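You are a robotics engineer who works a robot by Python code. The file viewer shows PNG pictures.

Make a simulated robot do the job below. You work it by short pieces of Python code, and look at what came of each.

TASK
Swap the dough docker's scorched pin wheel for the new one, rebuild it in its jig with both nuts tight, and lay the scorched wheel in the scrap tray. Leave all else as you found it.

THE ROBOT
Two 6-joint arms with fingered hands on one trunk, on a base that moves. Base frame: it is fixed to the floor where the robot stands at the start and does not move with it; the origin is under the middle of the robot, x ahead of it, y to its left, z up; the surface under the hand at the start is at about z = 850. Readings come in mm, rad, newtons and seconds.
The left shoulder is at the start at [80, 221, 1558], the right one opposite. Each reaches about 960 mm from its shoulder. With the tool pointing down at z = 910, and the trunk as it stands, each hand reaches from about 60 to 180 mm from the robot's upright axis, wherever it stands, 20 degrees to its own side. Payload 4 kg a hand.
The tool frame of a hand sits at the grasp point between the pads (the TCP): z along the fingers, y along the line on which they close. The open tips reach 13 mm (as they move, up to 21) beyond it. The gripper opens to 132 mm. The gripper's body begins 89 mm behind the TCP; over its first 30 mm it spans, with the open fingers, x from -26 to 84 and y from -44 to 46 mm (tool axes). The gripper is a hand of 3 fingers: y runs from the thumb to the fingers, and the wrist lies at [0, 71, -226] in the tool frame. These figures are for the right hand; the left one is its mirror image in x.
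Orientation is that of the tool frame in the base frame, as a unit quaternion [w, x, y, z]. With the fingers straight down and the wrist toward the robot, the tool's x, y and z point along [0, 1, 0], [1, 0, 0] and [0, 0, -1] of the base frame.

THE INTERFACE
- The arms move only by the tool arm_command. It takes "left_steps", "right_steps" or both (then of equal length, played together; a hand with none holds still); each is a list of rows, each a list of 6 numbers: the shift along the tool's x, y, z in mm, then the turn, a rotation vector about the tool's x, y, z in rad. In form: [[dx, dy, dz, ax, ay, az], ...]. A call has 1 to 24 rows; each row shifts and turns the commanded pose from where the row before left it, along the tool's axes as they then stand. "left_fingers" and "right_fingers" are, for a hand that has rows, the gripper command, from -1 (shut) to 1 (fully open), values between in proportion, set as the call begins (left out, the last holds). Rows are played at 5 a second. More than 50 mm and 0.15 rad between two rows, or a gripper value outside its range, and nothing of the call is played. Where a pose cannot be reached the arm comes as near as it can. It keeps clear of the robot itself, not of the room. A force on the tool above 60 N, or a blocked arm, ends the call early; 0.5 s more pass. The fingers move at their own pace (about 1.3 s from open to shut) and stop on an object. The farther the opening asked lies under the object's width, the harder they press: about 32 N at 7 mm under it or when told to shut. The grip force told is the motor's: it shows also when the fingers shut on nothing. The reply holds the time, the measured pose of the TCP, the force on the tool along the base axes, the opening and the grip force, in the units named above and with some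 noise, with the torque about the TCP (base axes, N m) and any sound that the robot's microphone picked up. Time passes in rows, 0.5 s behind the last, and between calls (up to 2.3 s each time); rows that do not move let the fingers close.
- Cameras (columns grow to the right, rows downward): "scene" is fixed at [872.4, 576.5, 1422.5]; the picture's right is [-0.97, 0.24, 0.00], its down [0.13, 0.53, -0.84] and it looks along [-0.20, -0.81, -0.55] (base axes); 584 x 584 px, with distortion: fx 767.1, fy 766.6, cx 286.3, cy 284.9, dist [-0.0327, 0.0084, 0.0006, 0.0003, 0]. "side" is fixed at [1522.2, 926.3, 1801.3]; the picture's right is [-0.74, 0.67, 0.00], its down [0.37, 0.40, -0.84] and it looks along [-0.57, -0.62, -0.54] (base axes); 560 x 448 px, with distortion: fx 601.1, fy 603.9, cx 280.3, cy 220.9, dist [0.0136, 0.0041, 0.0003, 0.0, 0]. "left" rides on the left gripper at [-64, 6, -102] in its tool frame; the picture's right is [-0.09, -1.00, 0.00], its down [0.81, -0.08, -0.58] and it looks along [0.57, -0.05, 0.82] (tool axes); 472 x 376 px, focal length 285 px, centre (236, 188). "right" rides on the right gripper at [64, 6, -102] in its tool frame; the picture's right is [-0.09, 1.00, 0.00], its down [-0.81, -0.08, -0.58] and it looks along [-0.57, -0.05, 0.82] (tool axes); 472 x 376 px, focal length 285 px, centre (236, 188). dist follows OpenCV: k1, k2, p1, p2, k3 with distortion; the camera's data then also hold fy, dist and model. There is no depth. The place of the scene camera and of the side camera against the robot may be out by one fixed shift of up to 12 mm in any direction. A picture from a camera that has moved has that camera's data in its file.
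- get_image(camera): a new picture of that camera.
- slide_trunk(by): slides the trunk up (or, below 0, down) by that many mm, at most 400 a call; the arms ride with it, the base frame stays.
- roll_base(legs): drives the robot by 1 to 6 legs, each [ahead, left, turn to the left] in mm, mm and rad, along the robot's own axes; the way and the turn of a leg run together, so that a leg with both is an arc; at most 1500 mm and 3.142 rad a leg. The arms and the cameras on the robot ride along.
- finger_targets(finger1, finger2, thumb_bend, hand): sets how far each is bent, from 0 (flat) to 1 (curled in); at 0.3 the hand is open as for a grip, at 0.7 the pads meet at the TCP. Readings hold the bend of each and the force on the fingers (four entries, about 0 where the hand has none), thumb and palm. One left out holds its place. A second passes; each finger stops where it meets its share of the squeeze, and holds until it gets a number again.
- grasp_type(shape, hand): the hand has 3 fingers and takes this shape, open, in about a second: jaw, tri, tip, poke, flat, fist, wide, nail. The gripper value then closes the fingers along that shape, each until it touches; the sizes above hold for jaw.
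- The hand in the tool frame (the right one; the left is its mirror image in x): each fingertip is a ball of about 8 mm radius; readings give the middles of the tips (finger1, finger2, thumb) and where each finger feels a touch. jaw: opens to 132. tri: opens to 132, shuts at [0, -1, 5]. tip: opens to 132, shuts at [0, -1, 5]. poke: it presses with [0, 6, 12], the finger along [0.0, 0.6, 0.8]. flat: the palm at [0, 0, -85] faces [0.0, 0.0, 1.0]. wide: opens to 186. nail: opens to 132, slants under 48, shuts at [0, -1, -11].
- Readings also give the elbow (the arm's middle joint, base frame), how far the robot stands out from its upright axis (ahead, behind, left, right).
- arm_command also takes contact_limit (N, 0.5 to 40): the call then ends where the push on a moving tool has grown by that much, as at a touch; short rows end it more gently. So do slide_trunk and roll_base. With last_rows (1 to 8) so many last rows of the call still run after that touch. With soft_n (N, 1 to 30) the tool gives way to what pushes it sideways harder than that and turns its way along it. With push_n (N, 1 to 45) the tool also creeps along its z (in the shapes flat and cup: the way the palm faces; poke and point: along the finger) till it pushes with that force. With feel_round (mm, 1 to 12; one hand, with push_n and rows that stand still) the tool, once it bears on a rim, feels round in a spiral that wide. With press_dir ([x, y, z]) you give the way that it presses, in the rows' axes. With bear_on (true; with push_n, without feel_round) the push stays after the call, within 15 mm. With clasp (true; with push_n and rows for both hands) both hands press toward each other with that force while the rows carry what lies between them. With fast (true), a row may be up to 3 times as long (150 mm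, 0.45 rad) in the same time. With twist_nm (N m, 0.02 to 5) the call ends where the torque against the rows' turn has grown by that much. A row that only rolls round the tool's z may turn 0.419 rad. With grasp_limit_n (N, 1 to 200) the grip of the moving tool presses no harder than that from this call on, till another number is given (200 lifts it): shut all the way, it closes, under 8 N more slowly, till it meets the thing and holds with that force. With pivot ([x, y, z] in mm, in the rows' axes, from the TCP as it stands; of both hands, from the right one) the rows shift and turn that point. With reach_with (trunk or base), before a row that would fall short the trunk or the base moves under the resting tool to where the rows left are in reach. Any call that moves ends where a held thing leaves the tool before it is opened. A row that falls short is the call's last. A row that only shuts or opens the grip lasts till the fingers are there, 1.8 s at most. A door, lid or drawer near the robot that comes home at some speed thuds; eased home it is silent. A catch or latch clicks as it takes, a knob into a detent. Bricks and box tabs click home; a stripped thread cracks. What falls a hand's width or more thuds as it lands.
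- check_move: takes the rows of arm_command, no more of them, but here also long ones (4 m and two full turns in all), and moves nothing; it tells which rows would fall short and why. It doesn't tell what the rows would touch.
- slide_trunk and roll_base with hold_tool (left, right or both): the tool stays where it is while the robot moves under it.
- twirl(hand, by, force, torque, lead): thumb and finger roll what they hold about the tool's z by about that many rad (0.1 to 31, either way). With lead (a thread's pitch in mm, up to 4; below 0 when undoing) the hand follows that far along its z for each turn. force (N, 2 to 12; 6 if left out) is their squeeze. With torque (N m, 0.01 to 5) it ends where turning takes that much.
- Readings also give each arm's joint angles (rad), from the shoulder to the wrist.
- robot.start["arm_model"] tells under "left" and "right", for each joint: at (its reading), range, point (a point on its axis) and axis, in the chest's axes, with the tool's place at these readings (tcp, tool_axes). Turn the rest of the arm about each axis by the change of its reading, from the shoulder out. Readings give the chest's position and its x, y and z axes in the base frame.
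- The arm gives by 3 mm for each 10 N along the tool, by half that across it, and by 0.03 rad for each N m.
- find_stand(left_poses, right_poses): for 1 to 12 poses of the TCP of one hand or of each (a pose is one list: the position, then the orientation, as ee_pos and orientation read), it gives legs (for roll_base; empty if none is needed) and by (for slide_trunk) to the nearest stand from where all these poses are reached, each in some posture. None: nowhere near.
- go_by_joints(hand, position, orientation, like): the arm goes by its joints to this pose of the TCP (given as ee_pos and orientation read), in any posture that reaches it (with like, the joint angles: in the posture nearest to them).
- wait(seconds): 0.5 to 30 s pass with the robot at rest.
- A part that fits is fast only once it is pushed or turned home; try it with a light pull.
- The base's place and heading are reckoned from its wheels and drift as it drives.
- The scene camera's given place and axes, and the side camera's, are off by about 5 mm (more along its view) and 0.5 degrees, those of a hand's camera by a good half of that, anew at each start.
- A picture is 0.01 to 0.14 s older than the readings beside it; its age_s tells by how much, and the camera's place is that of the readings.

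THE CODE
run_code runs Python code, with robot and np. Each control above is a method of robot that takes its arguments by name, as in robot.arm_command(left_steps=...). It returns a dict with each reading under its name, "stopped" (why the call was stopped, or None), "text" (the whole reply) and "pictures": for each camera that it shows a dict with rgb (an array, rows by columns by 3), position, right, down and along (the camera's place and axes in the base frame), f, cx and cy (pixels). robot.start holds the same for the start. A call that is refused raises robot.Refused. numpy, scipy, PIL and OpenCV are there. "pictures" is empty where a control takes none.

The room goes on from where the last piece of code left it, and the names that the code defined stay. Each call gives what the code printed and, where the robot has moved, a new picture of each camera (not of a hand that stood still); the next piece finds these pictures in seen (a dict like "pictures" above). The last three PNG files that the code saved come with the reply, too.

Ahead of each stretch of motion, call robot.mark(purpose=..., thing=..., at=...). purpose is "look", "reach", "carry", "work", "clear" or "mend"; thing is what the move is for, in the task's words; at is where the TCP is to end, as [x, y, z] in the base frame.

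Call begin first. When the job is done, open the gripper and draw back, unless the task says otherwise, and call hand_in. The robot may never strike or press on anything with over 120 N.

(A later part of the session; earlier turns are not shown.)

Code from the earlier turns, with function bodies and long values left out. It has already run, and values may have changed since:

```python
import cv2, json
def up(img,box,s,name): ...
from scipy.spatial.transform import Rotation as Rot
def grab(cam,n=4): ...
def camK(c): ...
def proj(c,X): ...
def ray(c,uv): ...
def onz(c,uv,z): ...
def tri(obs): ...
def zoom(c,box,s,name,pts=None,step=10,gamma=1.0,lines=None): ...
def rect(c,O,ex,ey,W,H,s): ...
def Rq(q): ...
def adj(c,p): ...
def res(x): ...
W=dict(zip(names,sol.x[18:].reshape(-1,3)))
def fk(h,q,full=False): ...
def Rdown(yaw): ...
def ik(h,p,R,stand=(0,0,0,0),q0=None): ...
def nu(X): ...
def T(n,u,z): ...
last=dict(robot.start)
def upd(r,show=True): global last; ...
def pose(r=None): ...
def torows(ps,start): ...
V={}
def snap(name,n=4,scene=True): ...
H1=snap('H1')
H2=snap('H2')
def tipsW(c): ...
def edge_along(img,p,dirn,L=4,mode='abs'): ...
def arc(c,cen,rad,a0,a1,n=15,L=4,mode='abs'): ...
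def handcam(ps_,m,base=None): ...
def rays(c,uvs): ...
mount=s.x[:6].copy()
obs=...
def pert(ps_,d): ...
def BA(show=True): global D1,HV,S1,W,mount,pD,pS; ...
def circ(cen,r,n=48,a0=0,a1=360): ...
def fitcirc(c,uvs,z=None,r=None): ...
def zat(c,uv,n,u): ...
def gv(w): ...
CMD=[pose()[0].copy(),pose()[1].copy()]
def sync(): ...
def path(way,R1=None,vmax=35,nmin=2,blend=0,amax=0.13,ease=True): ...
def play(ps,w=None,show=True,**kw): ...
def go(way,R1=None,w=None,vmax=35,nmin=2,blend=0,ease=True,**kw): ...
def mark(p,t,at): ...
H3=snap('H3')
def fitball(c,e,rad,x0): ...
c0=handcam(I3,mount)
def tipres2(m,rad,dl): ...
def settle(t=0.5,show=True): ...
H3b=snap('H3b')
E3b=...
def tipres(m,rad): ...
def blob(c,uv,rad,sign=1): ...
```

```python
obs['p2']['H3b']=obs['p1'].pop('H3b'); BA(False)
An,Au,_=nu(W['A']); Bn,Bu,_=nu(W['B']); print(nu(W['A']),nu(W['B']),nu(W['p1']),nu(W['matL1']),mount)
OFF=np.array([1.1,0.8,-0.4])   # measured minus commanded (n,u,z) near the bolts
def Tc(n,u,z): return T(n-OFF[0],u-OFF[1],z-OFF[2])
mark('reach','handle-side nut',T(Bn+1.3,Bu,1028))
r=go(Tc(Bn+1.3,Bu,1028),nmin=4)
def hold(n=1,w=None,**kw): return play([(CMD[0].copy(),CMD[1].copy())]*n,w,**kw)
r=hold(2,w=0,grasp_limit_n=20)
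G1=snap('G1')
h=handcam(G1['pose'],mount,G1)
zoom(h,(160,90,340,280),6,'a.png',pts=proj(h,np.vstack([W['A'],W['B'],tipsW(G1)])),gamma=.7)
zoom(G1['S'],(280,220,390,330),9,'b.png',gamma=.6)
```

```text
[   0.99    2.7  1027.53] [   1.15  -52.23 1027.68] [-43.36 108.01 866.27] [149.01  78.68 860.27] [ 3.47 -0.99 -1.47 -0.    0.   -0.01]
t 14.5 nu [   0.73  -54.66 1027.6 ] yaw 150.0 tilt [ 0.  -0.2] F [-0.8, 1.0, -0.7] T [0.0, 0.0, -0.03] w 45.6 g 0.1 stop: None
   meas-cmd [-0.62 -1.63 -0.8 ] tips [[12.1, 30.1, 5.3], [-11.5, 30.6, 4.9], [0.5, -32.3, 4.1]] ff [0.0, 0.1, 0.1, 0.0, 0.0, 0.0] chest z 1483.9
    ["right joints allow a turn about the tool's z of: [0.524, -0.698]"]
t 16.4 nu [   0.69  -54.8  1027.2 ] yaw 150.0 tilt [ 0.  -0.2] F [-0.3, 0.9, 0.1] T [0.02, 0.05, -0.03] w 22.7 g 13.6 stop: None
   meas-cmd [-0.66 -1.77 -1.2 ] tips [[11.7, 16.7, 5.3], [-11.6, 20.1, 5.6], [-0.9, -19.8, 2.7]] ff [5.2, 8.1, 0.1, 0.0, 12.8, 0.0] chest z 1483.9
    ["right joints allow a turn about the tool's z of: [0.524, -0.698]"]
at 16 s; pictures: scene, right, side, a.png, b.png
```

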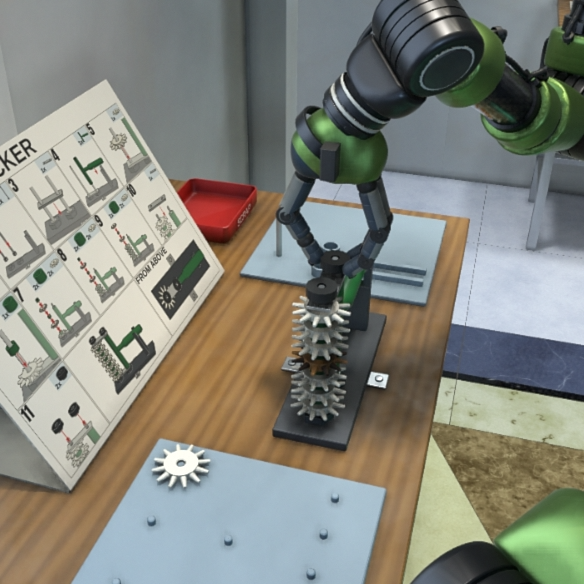

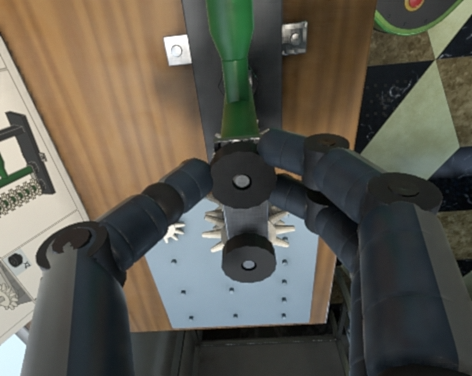

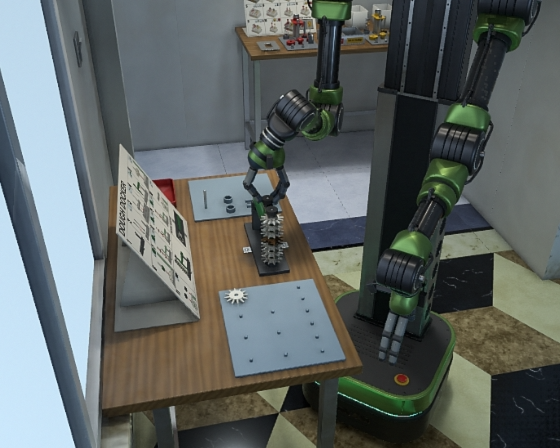

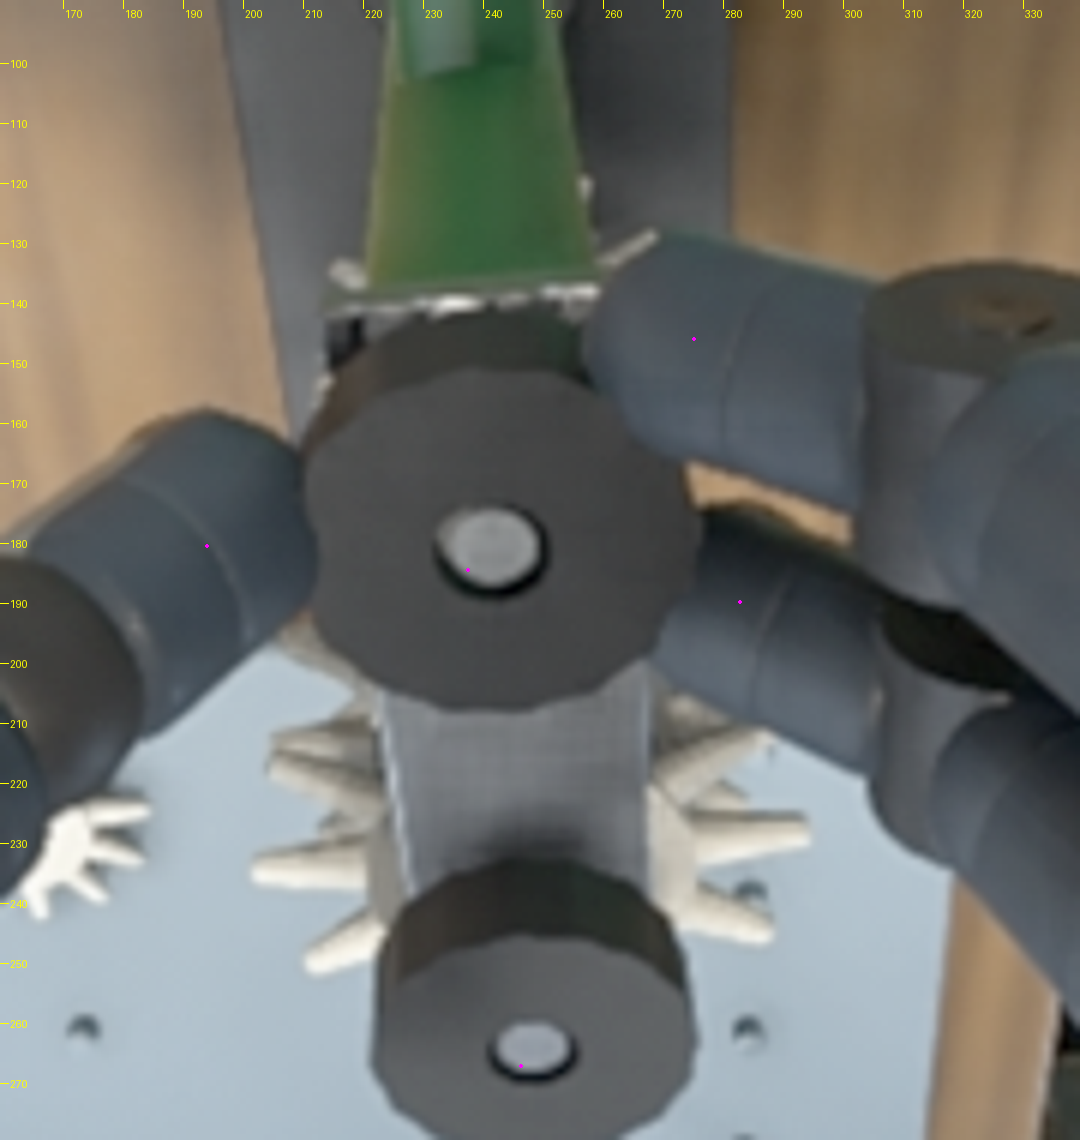

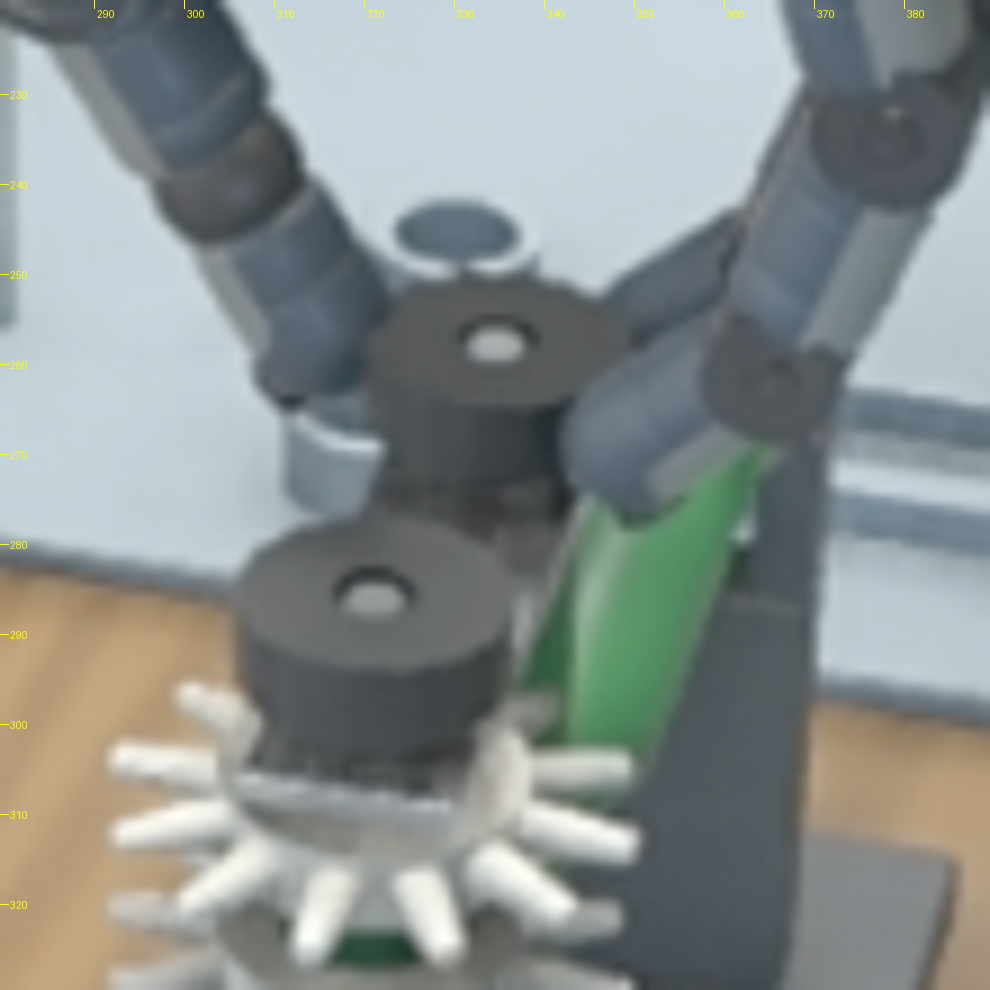

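```python
mark('work','handle-side nut',T(Bn+1.3,Bu,1028))
yaw=150
p=CMD[0]+T(1.2,1.8,0.5)-T(0,0,0)
for k,dy in enumerate([3,3,4,6]):
    yaw+=dy
    r=play([(p,Rdown(yaw)),(p,Rdown(yaw)),(p,Rdown(yaw))] if k<2 else [(p,Rdown(yaw))],w=0 if k==0 else None,**({'grasp_limit_n':30} if k==0 else {}))
    print(r['right_joint angles'])
    if abs(r['right_torque'][2])>1.2: break
G2=snap('G2')
zoom(G2,(160,90,340,280),6,'a.png',gamma=.7)
```

```text
t 17.4 nu [   1.43  -51.48 1027.5 ] yaw 152.7 tilt [ 0.  -0.2] F [-0.6, -0.8, 0.3] T [-0.01, 0.05, -0.03] w 23.2 g 22.6 stop: None
   meas-cmd [-1.12 -0.25 -1.4 ] tips [[11.7, 15.8, 4.4], [-11.6, 20.1, 5.6], [1.0, -19.1, 2.4]] ff [9.2, 11.9, 0.0, 0.1, 19.4, 0.0] chest z 1483.9
    ["right joints allow a turn about the tool's z of: [0.524, -0.698]"]
[-0.215, -0.023, 0.0, 2.143, -0.579, -1.679, -2.332]
t 18.3 nu [   1.46  -51.93 1027.2 ] yaw 155.7 tilt [-0.3 -0.3] F [-1.7, -0.3, 0.4] T [0.03, 0.08, -0.07] w 23.2 g 29.9 stop: None
   meas-cmd [-1.09 -0.7  -1.7 ] tips [[11.7, 15.8, 4.4], [-11.6, 20.1, 5.6], [1.0, -19.1, 2.4]] ff [10.1, 15.2, 0.0, 0.1, 24.5, 0.1] chest z 1483.9
    ["right joints allow a turn about the tool's z of: [0.524, -0.524]"]
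[-0.208, -0.03, 0.0, 2.152, -0.552, -1.653, -2.374]
t 19.0 nu [   1.1  -51.9 1027.2] yaw 159.5 tilt [ 0.1 -0.2] F [-0.3, -1.7, 0.5] T [0.04, 0.08, -0.21] w 23.0 g 29.9 stop: None
   meas-cmd [-1.45 -0.68 -1.7 ] tips [[11.7, 15.8, 4.4], [-11.6, 20.1, 5.6], [1.0, -19.1, 2.4]] ff [10.5, 16.9, 0.0, 0.0, 27.4, 0.0] chest z 1484.0
    ["right joints allow a turn about the tool's z of: [0.698, -0.524]"]
[-0.202, -0.042, 0.0, 2.161, -0.522, -1.62, -2.424]
t 19.9 nu [   2.33  -51.43 1026.9 ] yaw 165.6 tilt [-0.1 -0.3] F [-0.5, 0.5, 0.1] T [0.01, 0.04, -0.21] w 22.7 g 29.8 stop: None
   meas-cmd [-0.22 -0.2  -2.  ] tips [[12.4, 16.0, 5.1], [-12.2, 18.0, 5.6], [1.0, -19.1, 2.4]] ff [13.5, 17.5, 0.0, 0.1, 27.1, 0.0] chest z 1484.0
    ["right joints allow a turn about the tool's z of: [0.698, -0.349]"]
[-0.185, -0.054, 0.0, 2.176, -0.457, -1.574, -2.52]
at 20 s; pictures: scene, right, side, a.png
```

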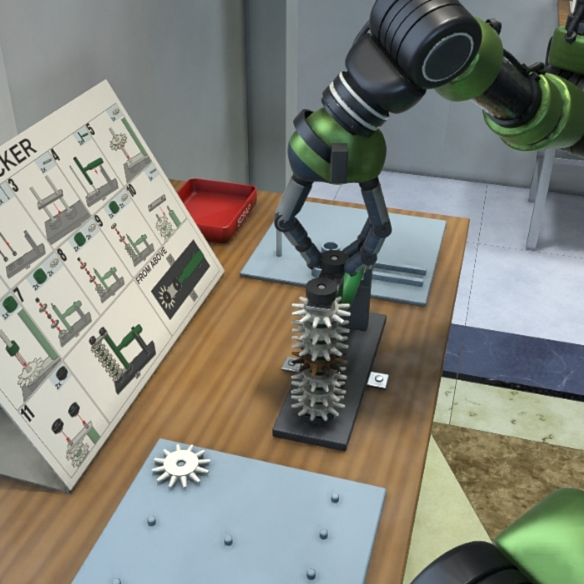

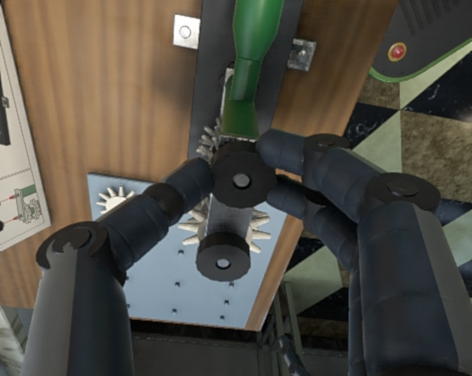

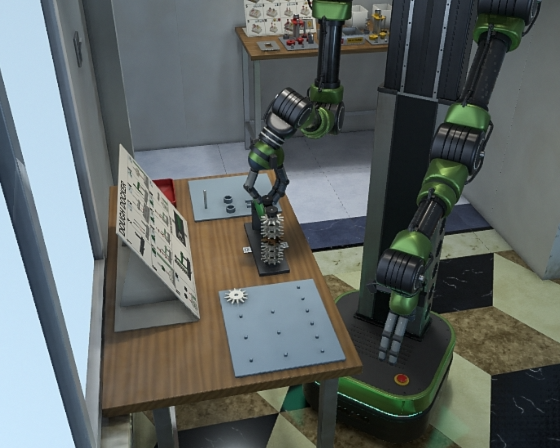

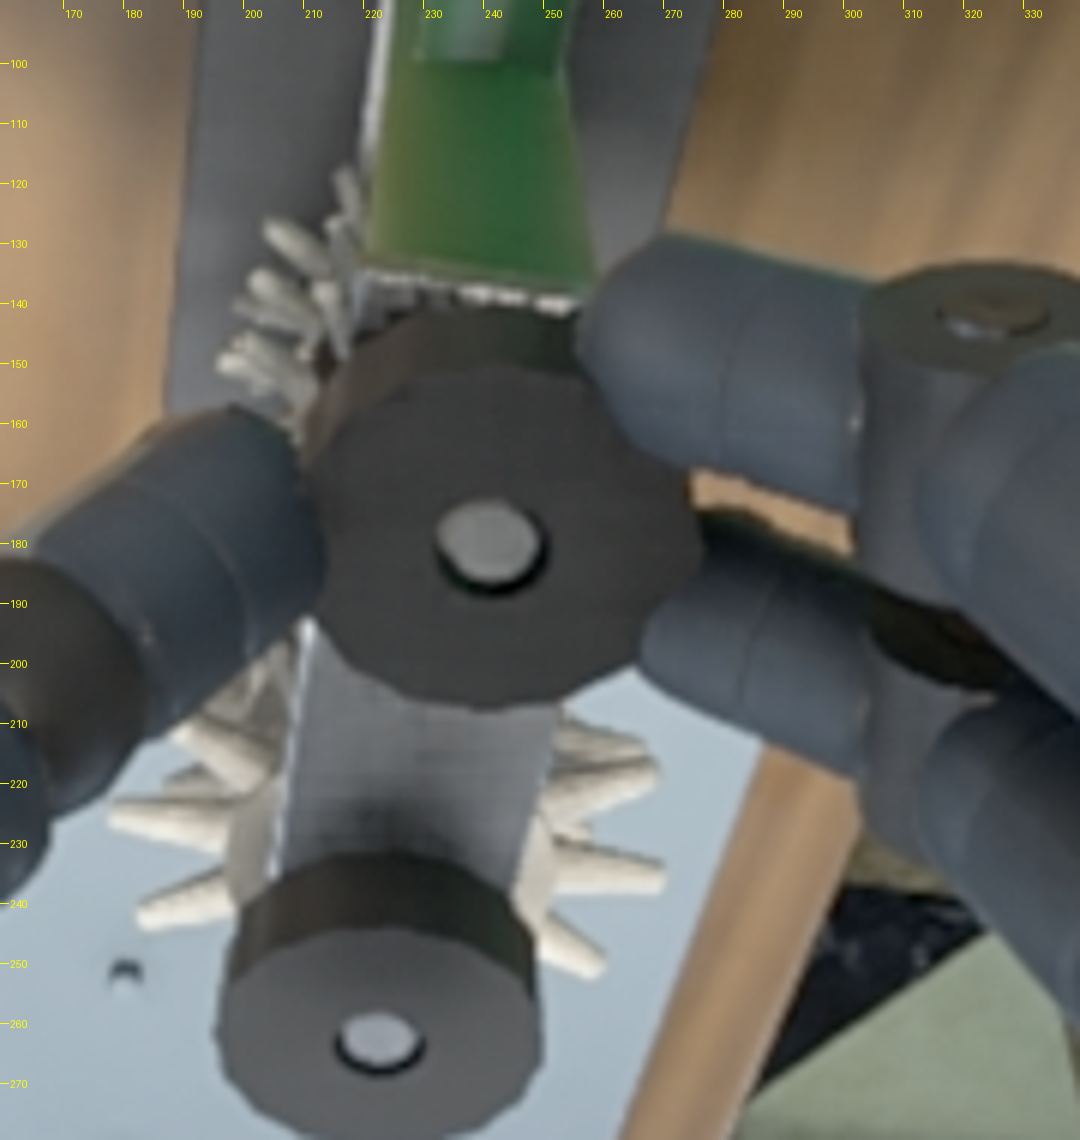

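```python
sync(); CMD[1]=Rdown(165.8)
r=play([(CMD[0].copy(),Rdown(y)) for y in (170,175,180)])
r=robot.twirl(hand='right',by=-6.28,force=8,lead=-1.25); upd(r); sync(); print(r['text'].split('chest axes')[-1]); print([l for l in r['text'].split('\n') if not l.startswith('left_')])
G3=snap('G3')
zoom(G3,(160,90,340,280),6,'a.png',gamma=.7)
zoom(G3['S'],(280,220,390,330),9,'b.png',gamma=.6)
```

```text
t 21.7 nu [   1.99  -51.04 1026.  ] yaw 179.8 tilt [-0.1  0. ] F [-2.0, -1.2, -2.1] T [0.02, 0.07, -0.26] w 22.5 g 29.8 stop: None
   meas-cmd [-0.34  0.38 -0.9 ] tips [[12.2, 16.7, 5.1], [-11.7, 17.4, 4.5], [1.0, -19.1, 2.4]] ff [14.6, 17.7, 0.0, 0.1, 26.8, 0.1] chest z 1483.9
    ["right joints allow a turn about the tool's z of: [1.047, -0.175]"]
t 92.6 nu [   3.44  -52.17 1029.2 ] yaw 170.5 tilt [ 0.4 -0.2] F [0.8, 0.0, -0.5] T [0.02, 0.0, 0.0] w 30.2 g 0.2 stop: None
: [[0.9501, 0.312, -0.0026], [-0.312, 0.9501, -0.0001], [0.0024, 0.0009, 1.0]]
fingers rolled: -3.491
strokes: 7
['time_s: 92.6', 'right_ee_pos: [676.4, -46.9, 1029.2]', 'right_orientation: [0.0, -0.646, 0.763, -0.004]', 'right_ft_force: [0.8, 0.0, -0.5]', 'right_mean force: [-0.09, 0.14, -0.3]', 'right_torque: [0.02, 0.0, 0.0]', 'right_width: 30.2', 'right_finger_force: 0.2', 'right_shape: tip', 'right_bend: [0.6, 0.61, 0.61]', 'right_finger forces: [0.0, 0.0, 0.0, 0.1, 0.0, 0.0]', 'right_fingertips: [[12.5, 24.9, 4.9], [-12.1, 24.1, 5.2], [-0.1, -23.4, 3.9]]', 'right_joint angles: [-0.176, -0.065, 0.0, 2.194, -0.412, -1.543, -2.595]', 'right_elbow: [328.1, -179.3, 1107.1]', 'trunk travel left (down, up): [-736.0, 104.0]', 'robot x, y, heading: [169.6, -2.9, 0.316]', 'stands out: [725.0, 290.0, 293.0, 304.0]', 'chest position: [174.0, -2.1, 1484.0]', 'chest axes: [[0.9501, 0.312, -0.0026], [-0.312, 0.9501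, -0.0001], [0.0024, 0.0009, 1.0]]', 'fingers rolled: -3.491', 'strokes: 7']
at 93 s; pictures: scene, right, side, a.png, b.png
```

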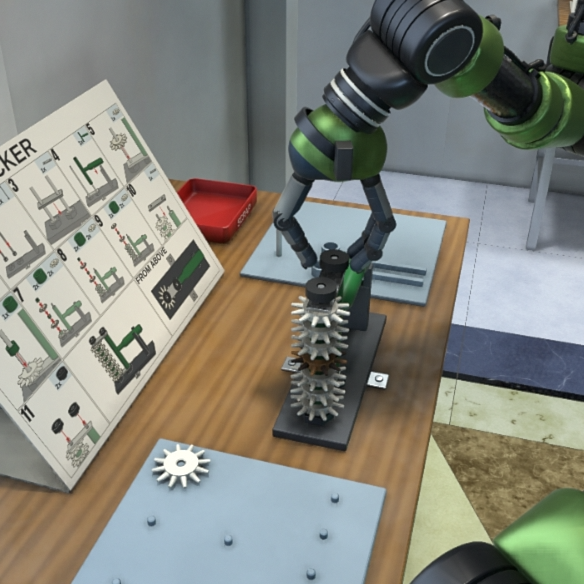

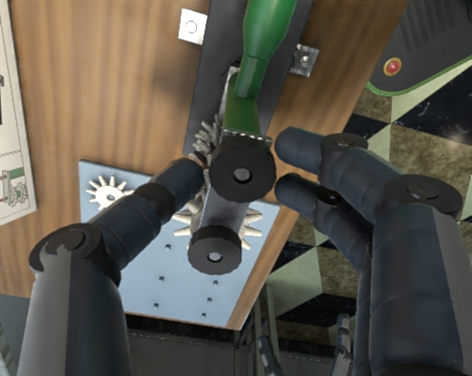

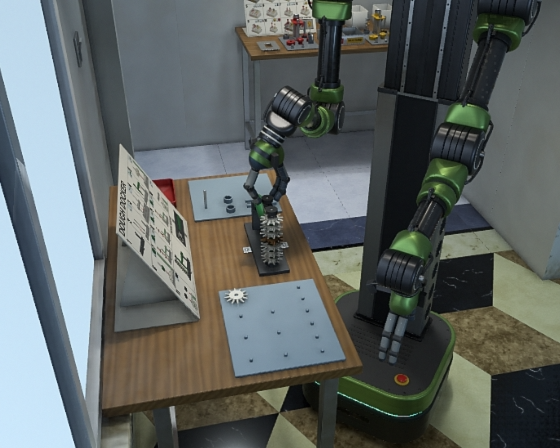

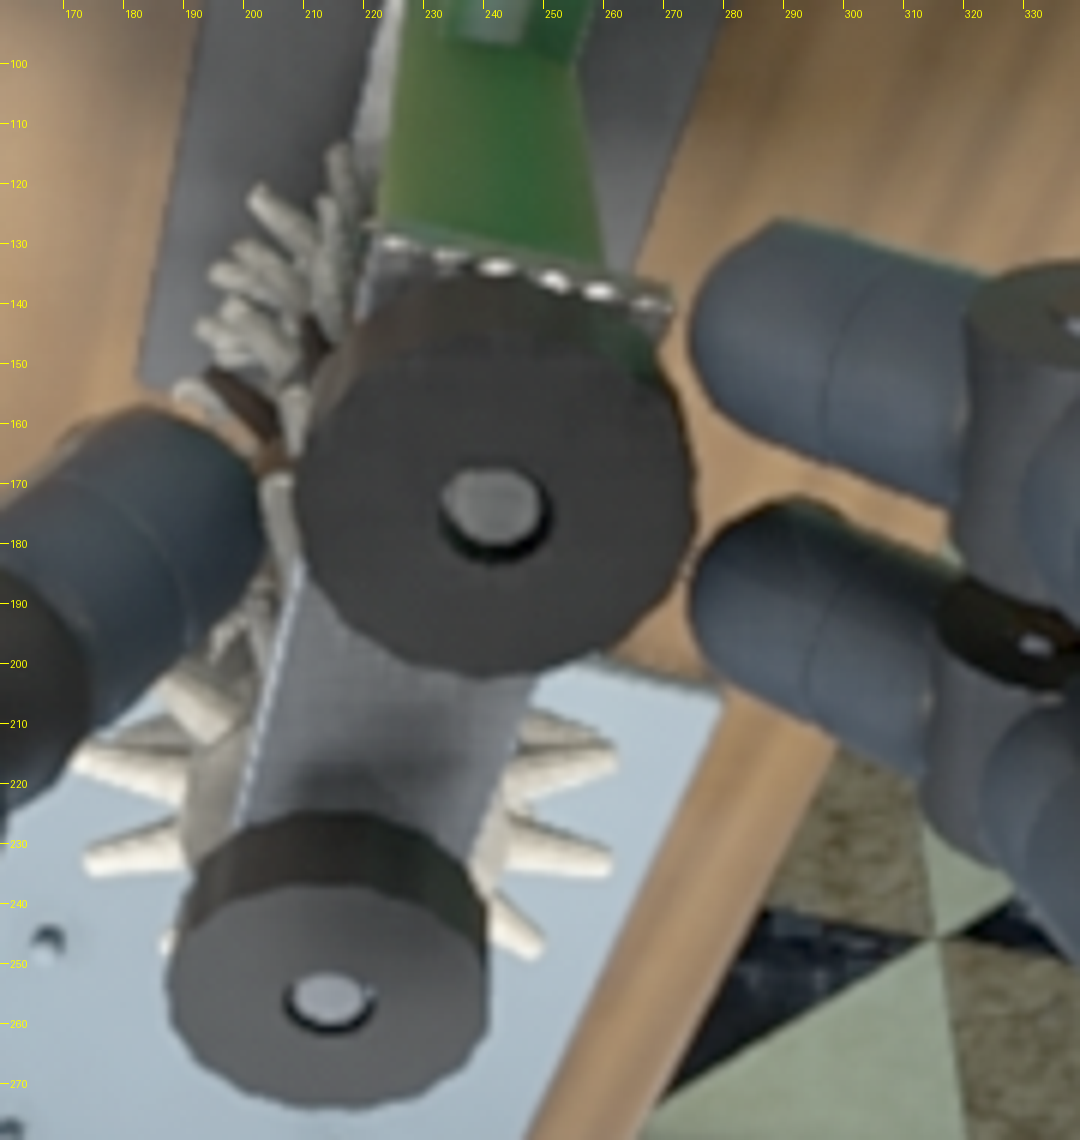

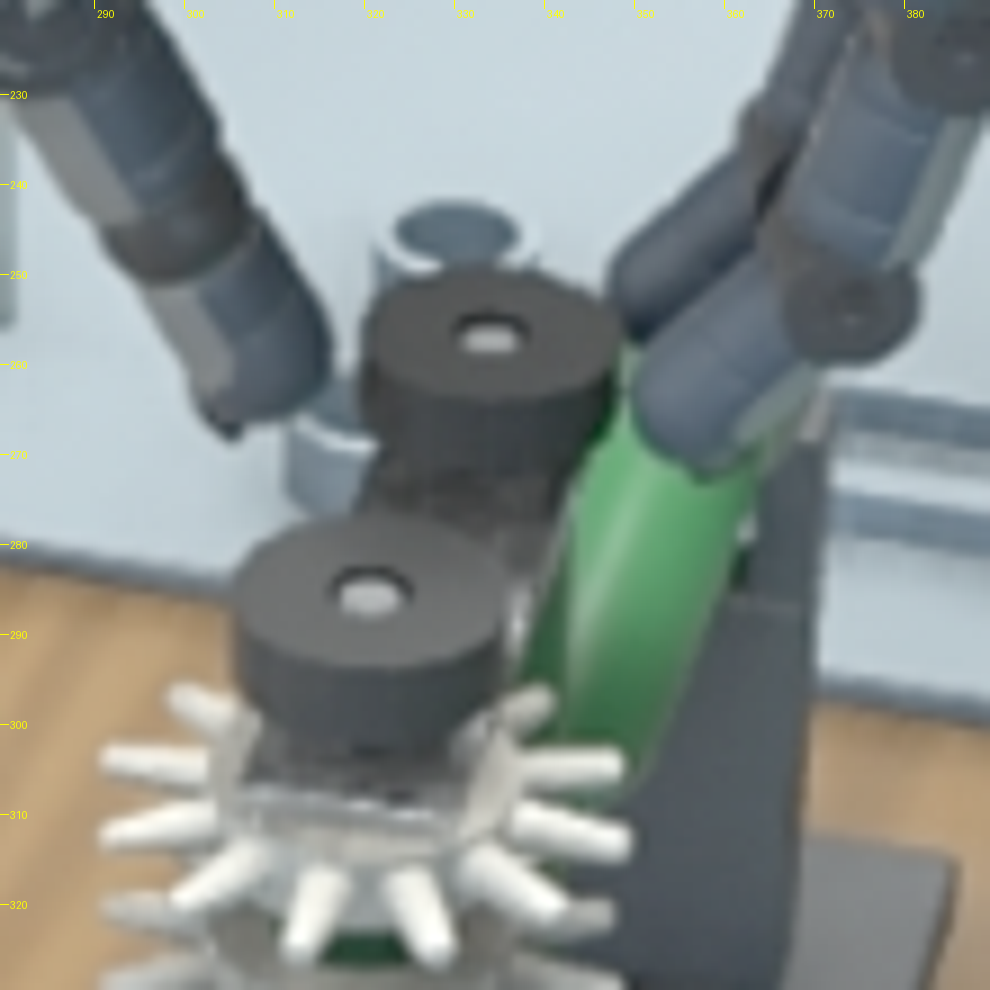

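```python
def yrange(h,p,dz,q0,y0,lim=0.07):
    st_=(169.6,-2.9,18.15,dz); out=[]
    for sg in(-1,1):
        q=np.array(q0); y=y0
        while True:
            q2,m=ik(h,p,Rdown(y+sg*5),st_,q)
            if m<lim or abs(q2[6]-q[6])>1 or abs(y-y0)>300: break
            q=q2;y+=sg*5
        out.append(y)
    return out
qn=np.array(last['right_joint angles'])
for dz in(-75,-40,0,25):
    print(dz,[yrange('right',T(1,u,z),dz,qn,165) for u in(-52,3) for z in(1029,1044)], ik('right',W['new']+[0,0,4],Rdown(165),(169.6,-2.9,18.15,dz),qn))
for c in (G1,G2,G3):
    g=c['rgb'].astype(float).mean(2); v0=181 if c is not G3 else 174
    print(g[v0-12:v0+13,240:243].mean(1).round())
```

```text
-75 [[130, 190], [130, 185], [130, 190], [135, 190]] (array([-0.17,  0.43,  0.  ,  1.07, -0.54, -1.03, -2.22]), np.float64(0.7788788326600553))
-40 [[120, 190], [125, 190], [120, 195], [125, 190]] (array([-0.17,  0.46,  0.  ,  0.92, -0.58, -0.92, -2.14]), np.float64(0.8575149360550376))
0 [[115, 190], [115, 190], [115, 195], [115, 195]] (array([-0.17,  0.53,  0.  ,  0.68, -0.67, -0.78, -2.01]), np.float64(0.6409189963605149))
25 [[110, 190], [110, 190], [110, 195], [110, 195]] (array([-0.17,  0.64,  0.  ,  0.38, -0.81, -0.65, -1.83]), np.float64(0.34970123168122885))
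[ 41.  41.  40.  41.  38.  50.  89. 112. 111. 107. 111. 112. 111. 106.
 105. 107. 109.  97.  49.   5.  12.  33.  43.  43.  40.]
[31. 33. 32. 34. 49. 69. 85. 84. 84. 87. 87. 87. 88. 87. 88. 97. 95. 56.
 13.  2. 13. 32. 35. 33. 32.]
[33. 33. 34. 32. 29. 30. 51. 76. 79. 75. 72. 75. 75. 75. 74. 72. 73. 69.
 35.  5.  5. 11. 28. 38. 38.]
at 93 s; pictures: none, as the robot has not moved
```

```python
YC=1.65
def yawof(R): return np.degrees(np.arctan2(R[1,1],R[0,1]))%360
def nutpose(n,u,z,yaw):
    R=Rdown(yaw); return T(n,u,z)-YC*R[:,1],R
def extra(r): return [l for l in r['text'].split('\n') if not l.startswith(('left_','right_','time_s','trunk travel','robot x','stands','chest','right joints'))]
def cmd(rows,w=None,**kw):
    if w is not None: kw['right_fingers']=gv(w)
    r=robot.arm_command(right_steps=[[float(x) for x in q] for q in rows],**kw); upd(r,False); sync(); return r
def rollrows(dyaw,step=0.3):
    a=-np.radians(dyaw); n=int(np.ceil(abs(a)/step)); return [[0,0,0,0,0,a/n]]*n
Z6=[0,0,0,0,0,0]
def pivotnow():
    p,R=pose(); return nu(p+YC*R[:,1])
def back(n,u,z,yaw,wopen=35,wait=True):
    # open, swing back to yaw, centre on the bolt
    p,R=pose(); y0=yawof(R); rows=([Z6] if wait else [])+rollrows(yaw-y0)
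    R2=R@Rot.from_rotvec([0,0,-np.radians(yaw-y0)]).as_matrix(); pv=p+YC*R[:,1]
    rows.append(np.r_[R2.T@(T(n,u,z)-pv),Rot.from_matrix(R2.T@Rdown(yaw)).as_rotvec()])
    return cmd(rows,wopen,pivot=[0,YC,0])
def rep(tag):
    r=last; p,R=pose()
    print(tag,'t',r['time_s'],'pv',pivotnow().round(1),'yaw %.0f'%yawof(R),'F',r.get('right_mean force',r['right_ft_force']),'Tz',r['right_torque'][2],'w',r['right_width'],'g',r['right_finger_force'],r['stopped'] or '',extra(r) or '')
zN=1029.3
mark('work','handle-side nut',T(Bn,Bu,zN))
for k in range(2):
    back(Bn,Bu,zN,127,wait=k>0); rep('back')
    r=cmd([Z6]+rollrows(64)+[[0,0,-1.3,0,0,0],Z6,Z6],0,pivot=[0,YC,0],grasp_limit_n=12); rep('turn')
    zN+=0.3
G4=snap('G4')
zoom(G4,(160,90,340,280),6,'a.png',gamma=.7)
zoom(G4['S'],(280,220,390,330),9,'b.png',gamma=.6)
```

```text
back t 93.9 pv [   1.1  -51.8 1029.7] yaw 127 F [-0.8, -0.5, -1.0] Tz -0.02 w 33.6 g 0.1  
turn t 96.1 pv [  -0.   -52.  1028.8] yaw 191 F [0.38, 0.04, -3.01] Tz -0.03 w 21.7 g 12.1  
back t 98.8 pv [   1.7  -51.7 1031.6] yaw 127 F [-0.1, -0.7, 0.1] Tz 0.02 w 34.2 g 0.0  
turn t 101.0 pv [   2.2  -51.  1031.7] yaw 191 F [0.33, 0.55, -3.53] Tz -0.03 w 23.3 g 11.5
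at 101 s; pictures: scene, right, side, a.png, b.png
```

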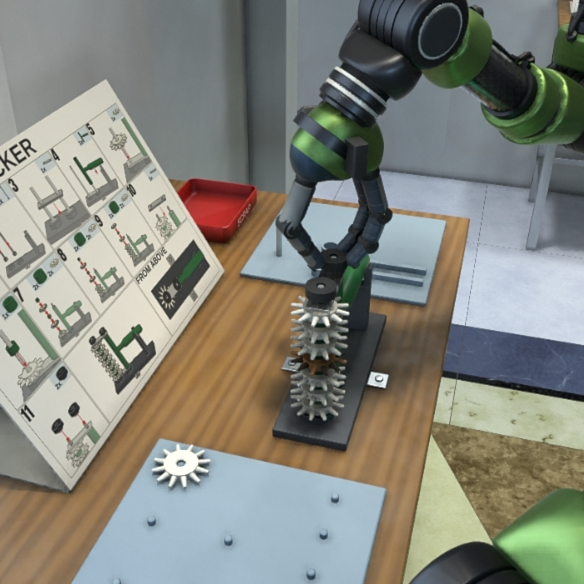

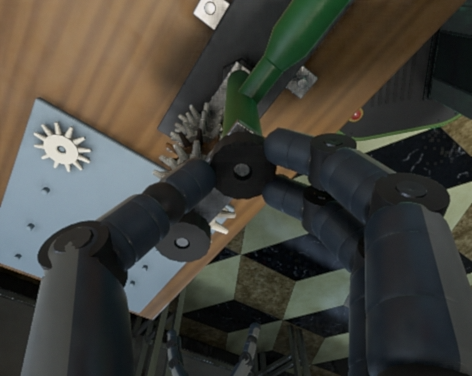

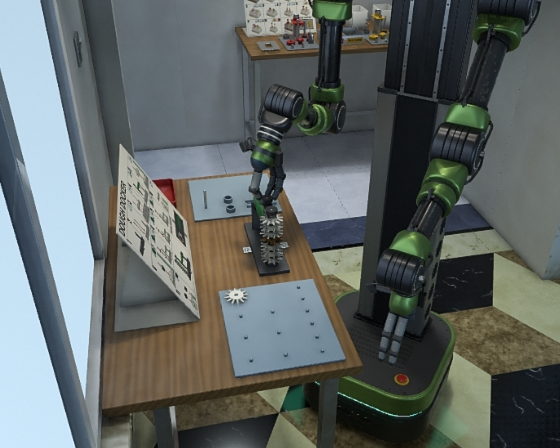

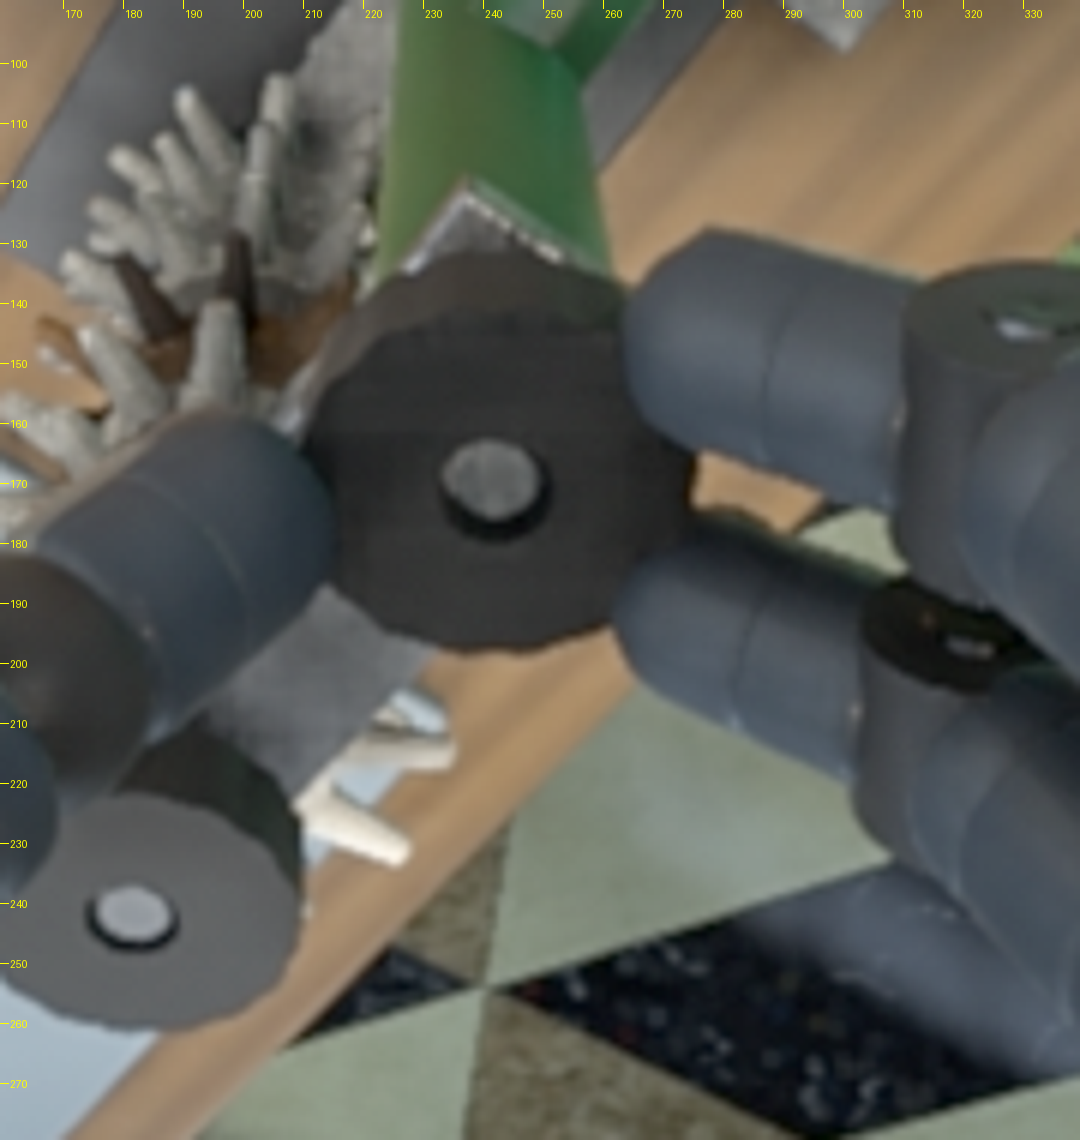

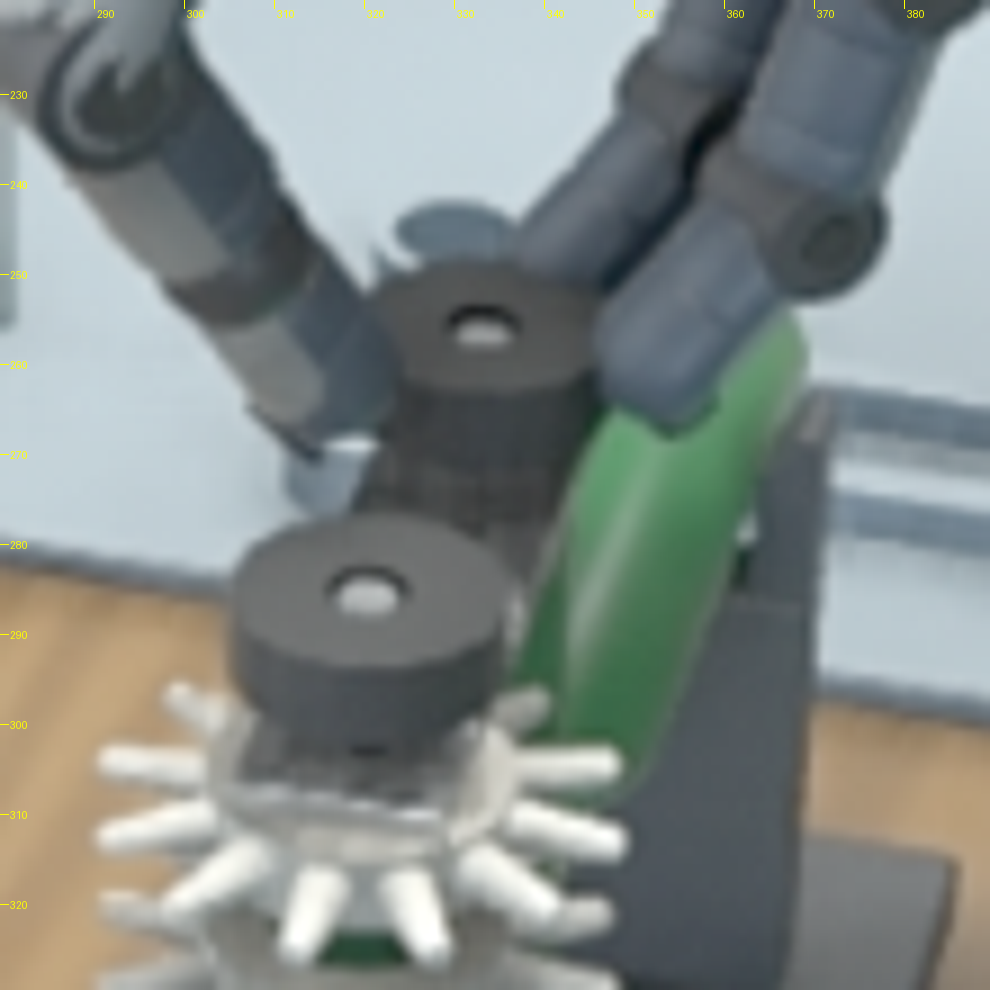

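```python
ST=dict(pv=np.array([1.7,-51.6,1032.9]),yaw=191.)   # commanded pivot (n,u,z) and yaw, as it would read unloaded
def rel(pv2,yaw):
    R=Rdown(yaw); return np.r_[R.T@(T(*pv2)-T(*ST['pv'])),0,0,0]
def back2(pv,yaw,wopen=35,wait=True):
    rows=([Z6] if wait else [])+rollrows(yaw-ST['yaw'])+[rel(pv,yaw)]
    r=cmd(rows,wopen,pivot=[0,YC,0]); ST['pv']=np.array(pv,float); ST['yaw']=yaw
    e=pivotnow()-ST['pv']; ST['pv']=ST['pv']+0.5*e   # slow correction from the reading
    return r
def turn2(yaw,dz,grip=12,still=2,**kw):
    rows=[Z6]+rollrows(yaw-ST['yaw'])+([[0,0,-dz,0,0,0]] if dz else [])+[Z6]*still
    r=cmd(rows,0,pivot=[0,YC,0],grasp_limit_n=grip,**kw); ST['pv'][2]+=dz; ST['yaw']=yaw; return r
def undo(n,u,z,count,pitch,pull=1.1):
    for k in range(count):
        back2((n,u,z),127); a=pivotnow()
        r=turn2(191,pull); z+=pitch*64/360
        F=r['right_mean force']; print(k,'t',r['time_s'],a.round(1),pivotnow().round(1),'F',F,'Tz',r['right_torque'][2],'w',r['right_width'],r['stopped'] or '',extra(r) or '')
        if F[2]>-0.9 or r['stopped'] or abs(F[0])+abs(F[1])>6: break
    return z
zN=undo(Bn+.3,Bu-.4,1029.0,6,1.4)
G5=snap('G5')
zoom(G5,(160,90,340,280),6,'a.png',gamma=.7)
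zoom(G5['S'],(280,220,390,330),9,'b.png',gamma=.6)
```

```text
0 t 106.6 [   1.4  -52.4 1029. ] [   0.9  -53.3 1029.3] F [-0.04, 0.04, -2.59] Tz -0.01 w 23.1  
1 t 111.5 [   1.4  -53.2 1029.1] [   1.6  -52.4 1029.9] F [-0.61, -0.11, -0.26] Tz -0.03 w 21.8
at 112 s; pictures: scene, side, a.png, b.png
```

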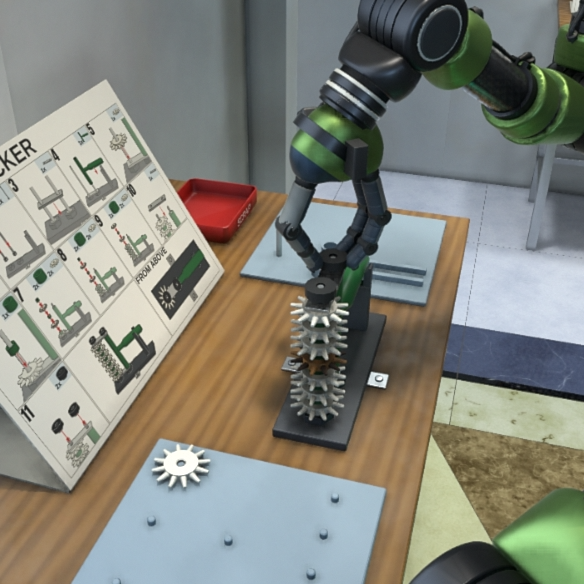

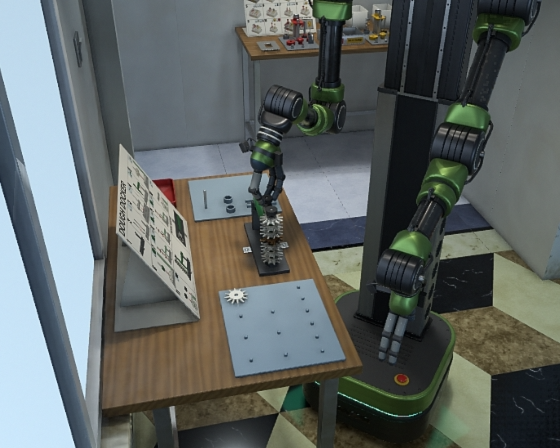

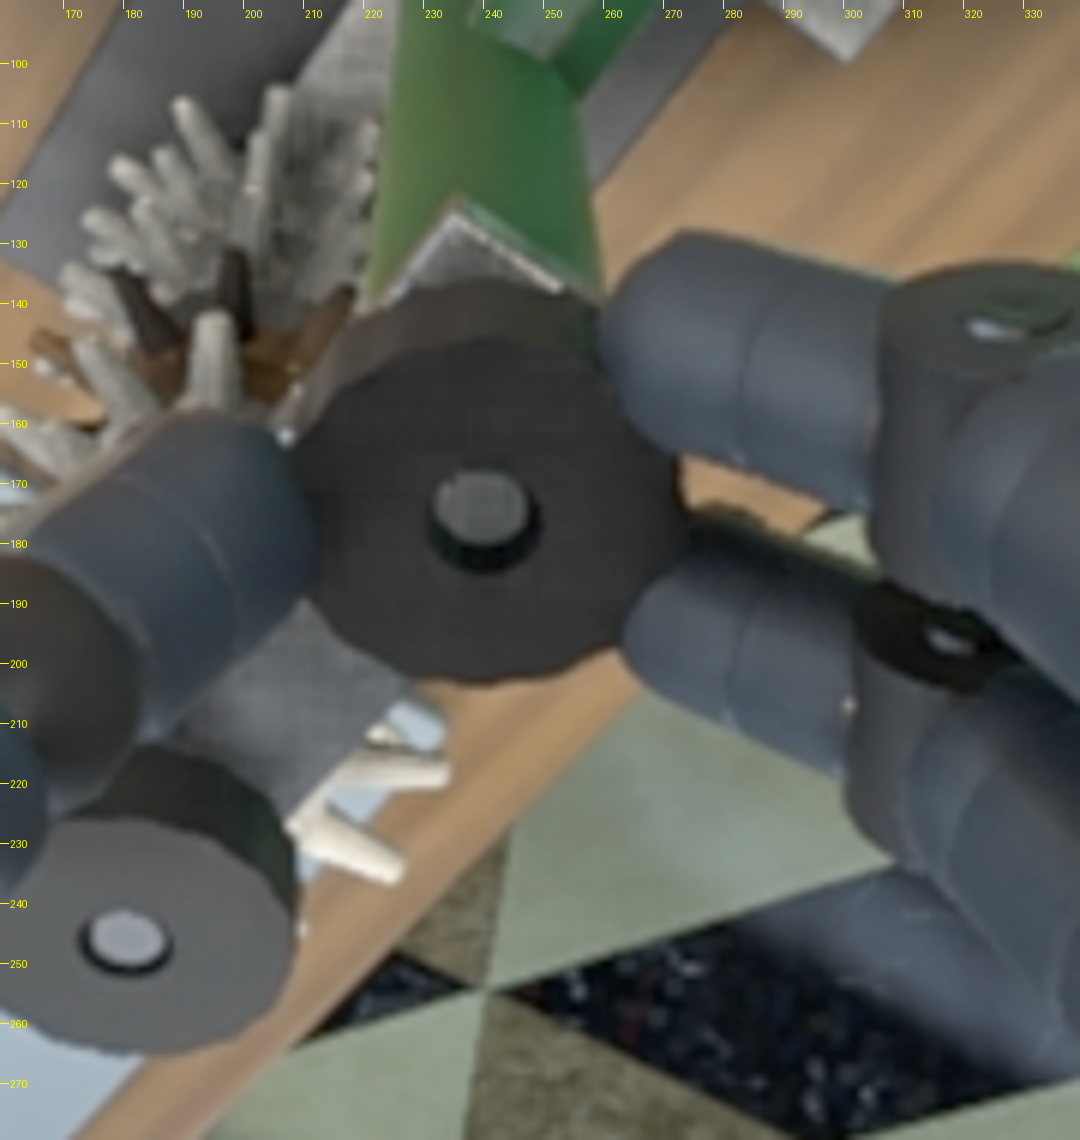

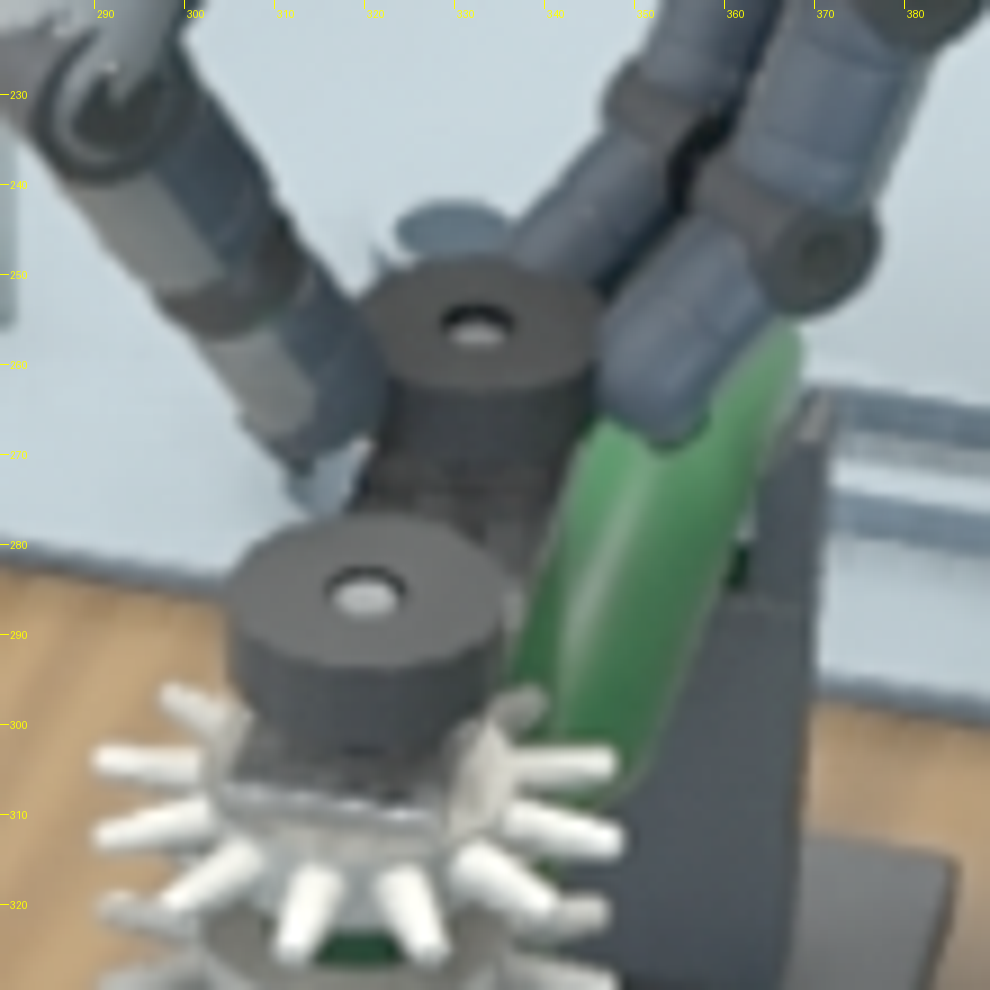

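```python
r=cmd([[0,0,-1,0,0,0],[0,0,-1,0,0,0],Z6,Z6]); ST['pv'][2]+=2; rep('pull')
G6=snap('G6')
zoom(G6,(160,90,340,280),6,'a.png',gamma=.7)
zoom(G6['S'],(280,220,390,330),9,'b.png',gamma=.6)
```

```text
pull t 112.4 pv [   1.6  -53.4 1029. ] yaw 191 F [-0.4, 0.2, -3.05] Tz -0.05 w 22.1 g 12.2
at 112 s; pictures: scene, side, a.png, b.png
```

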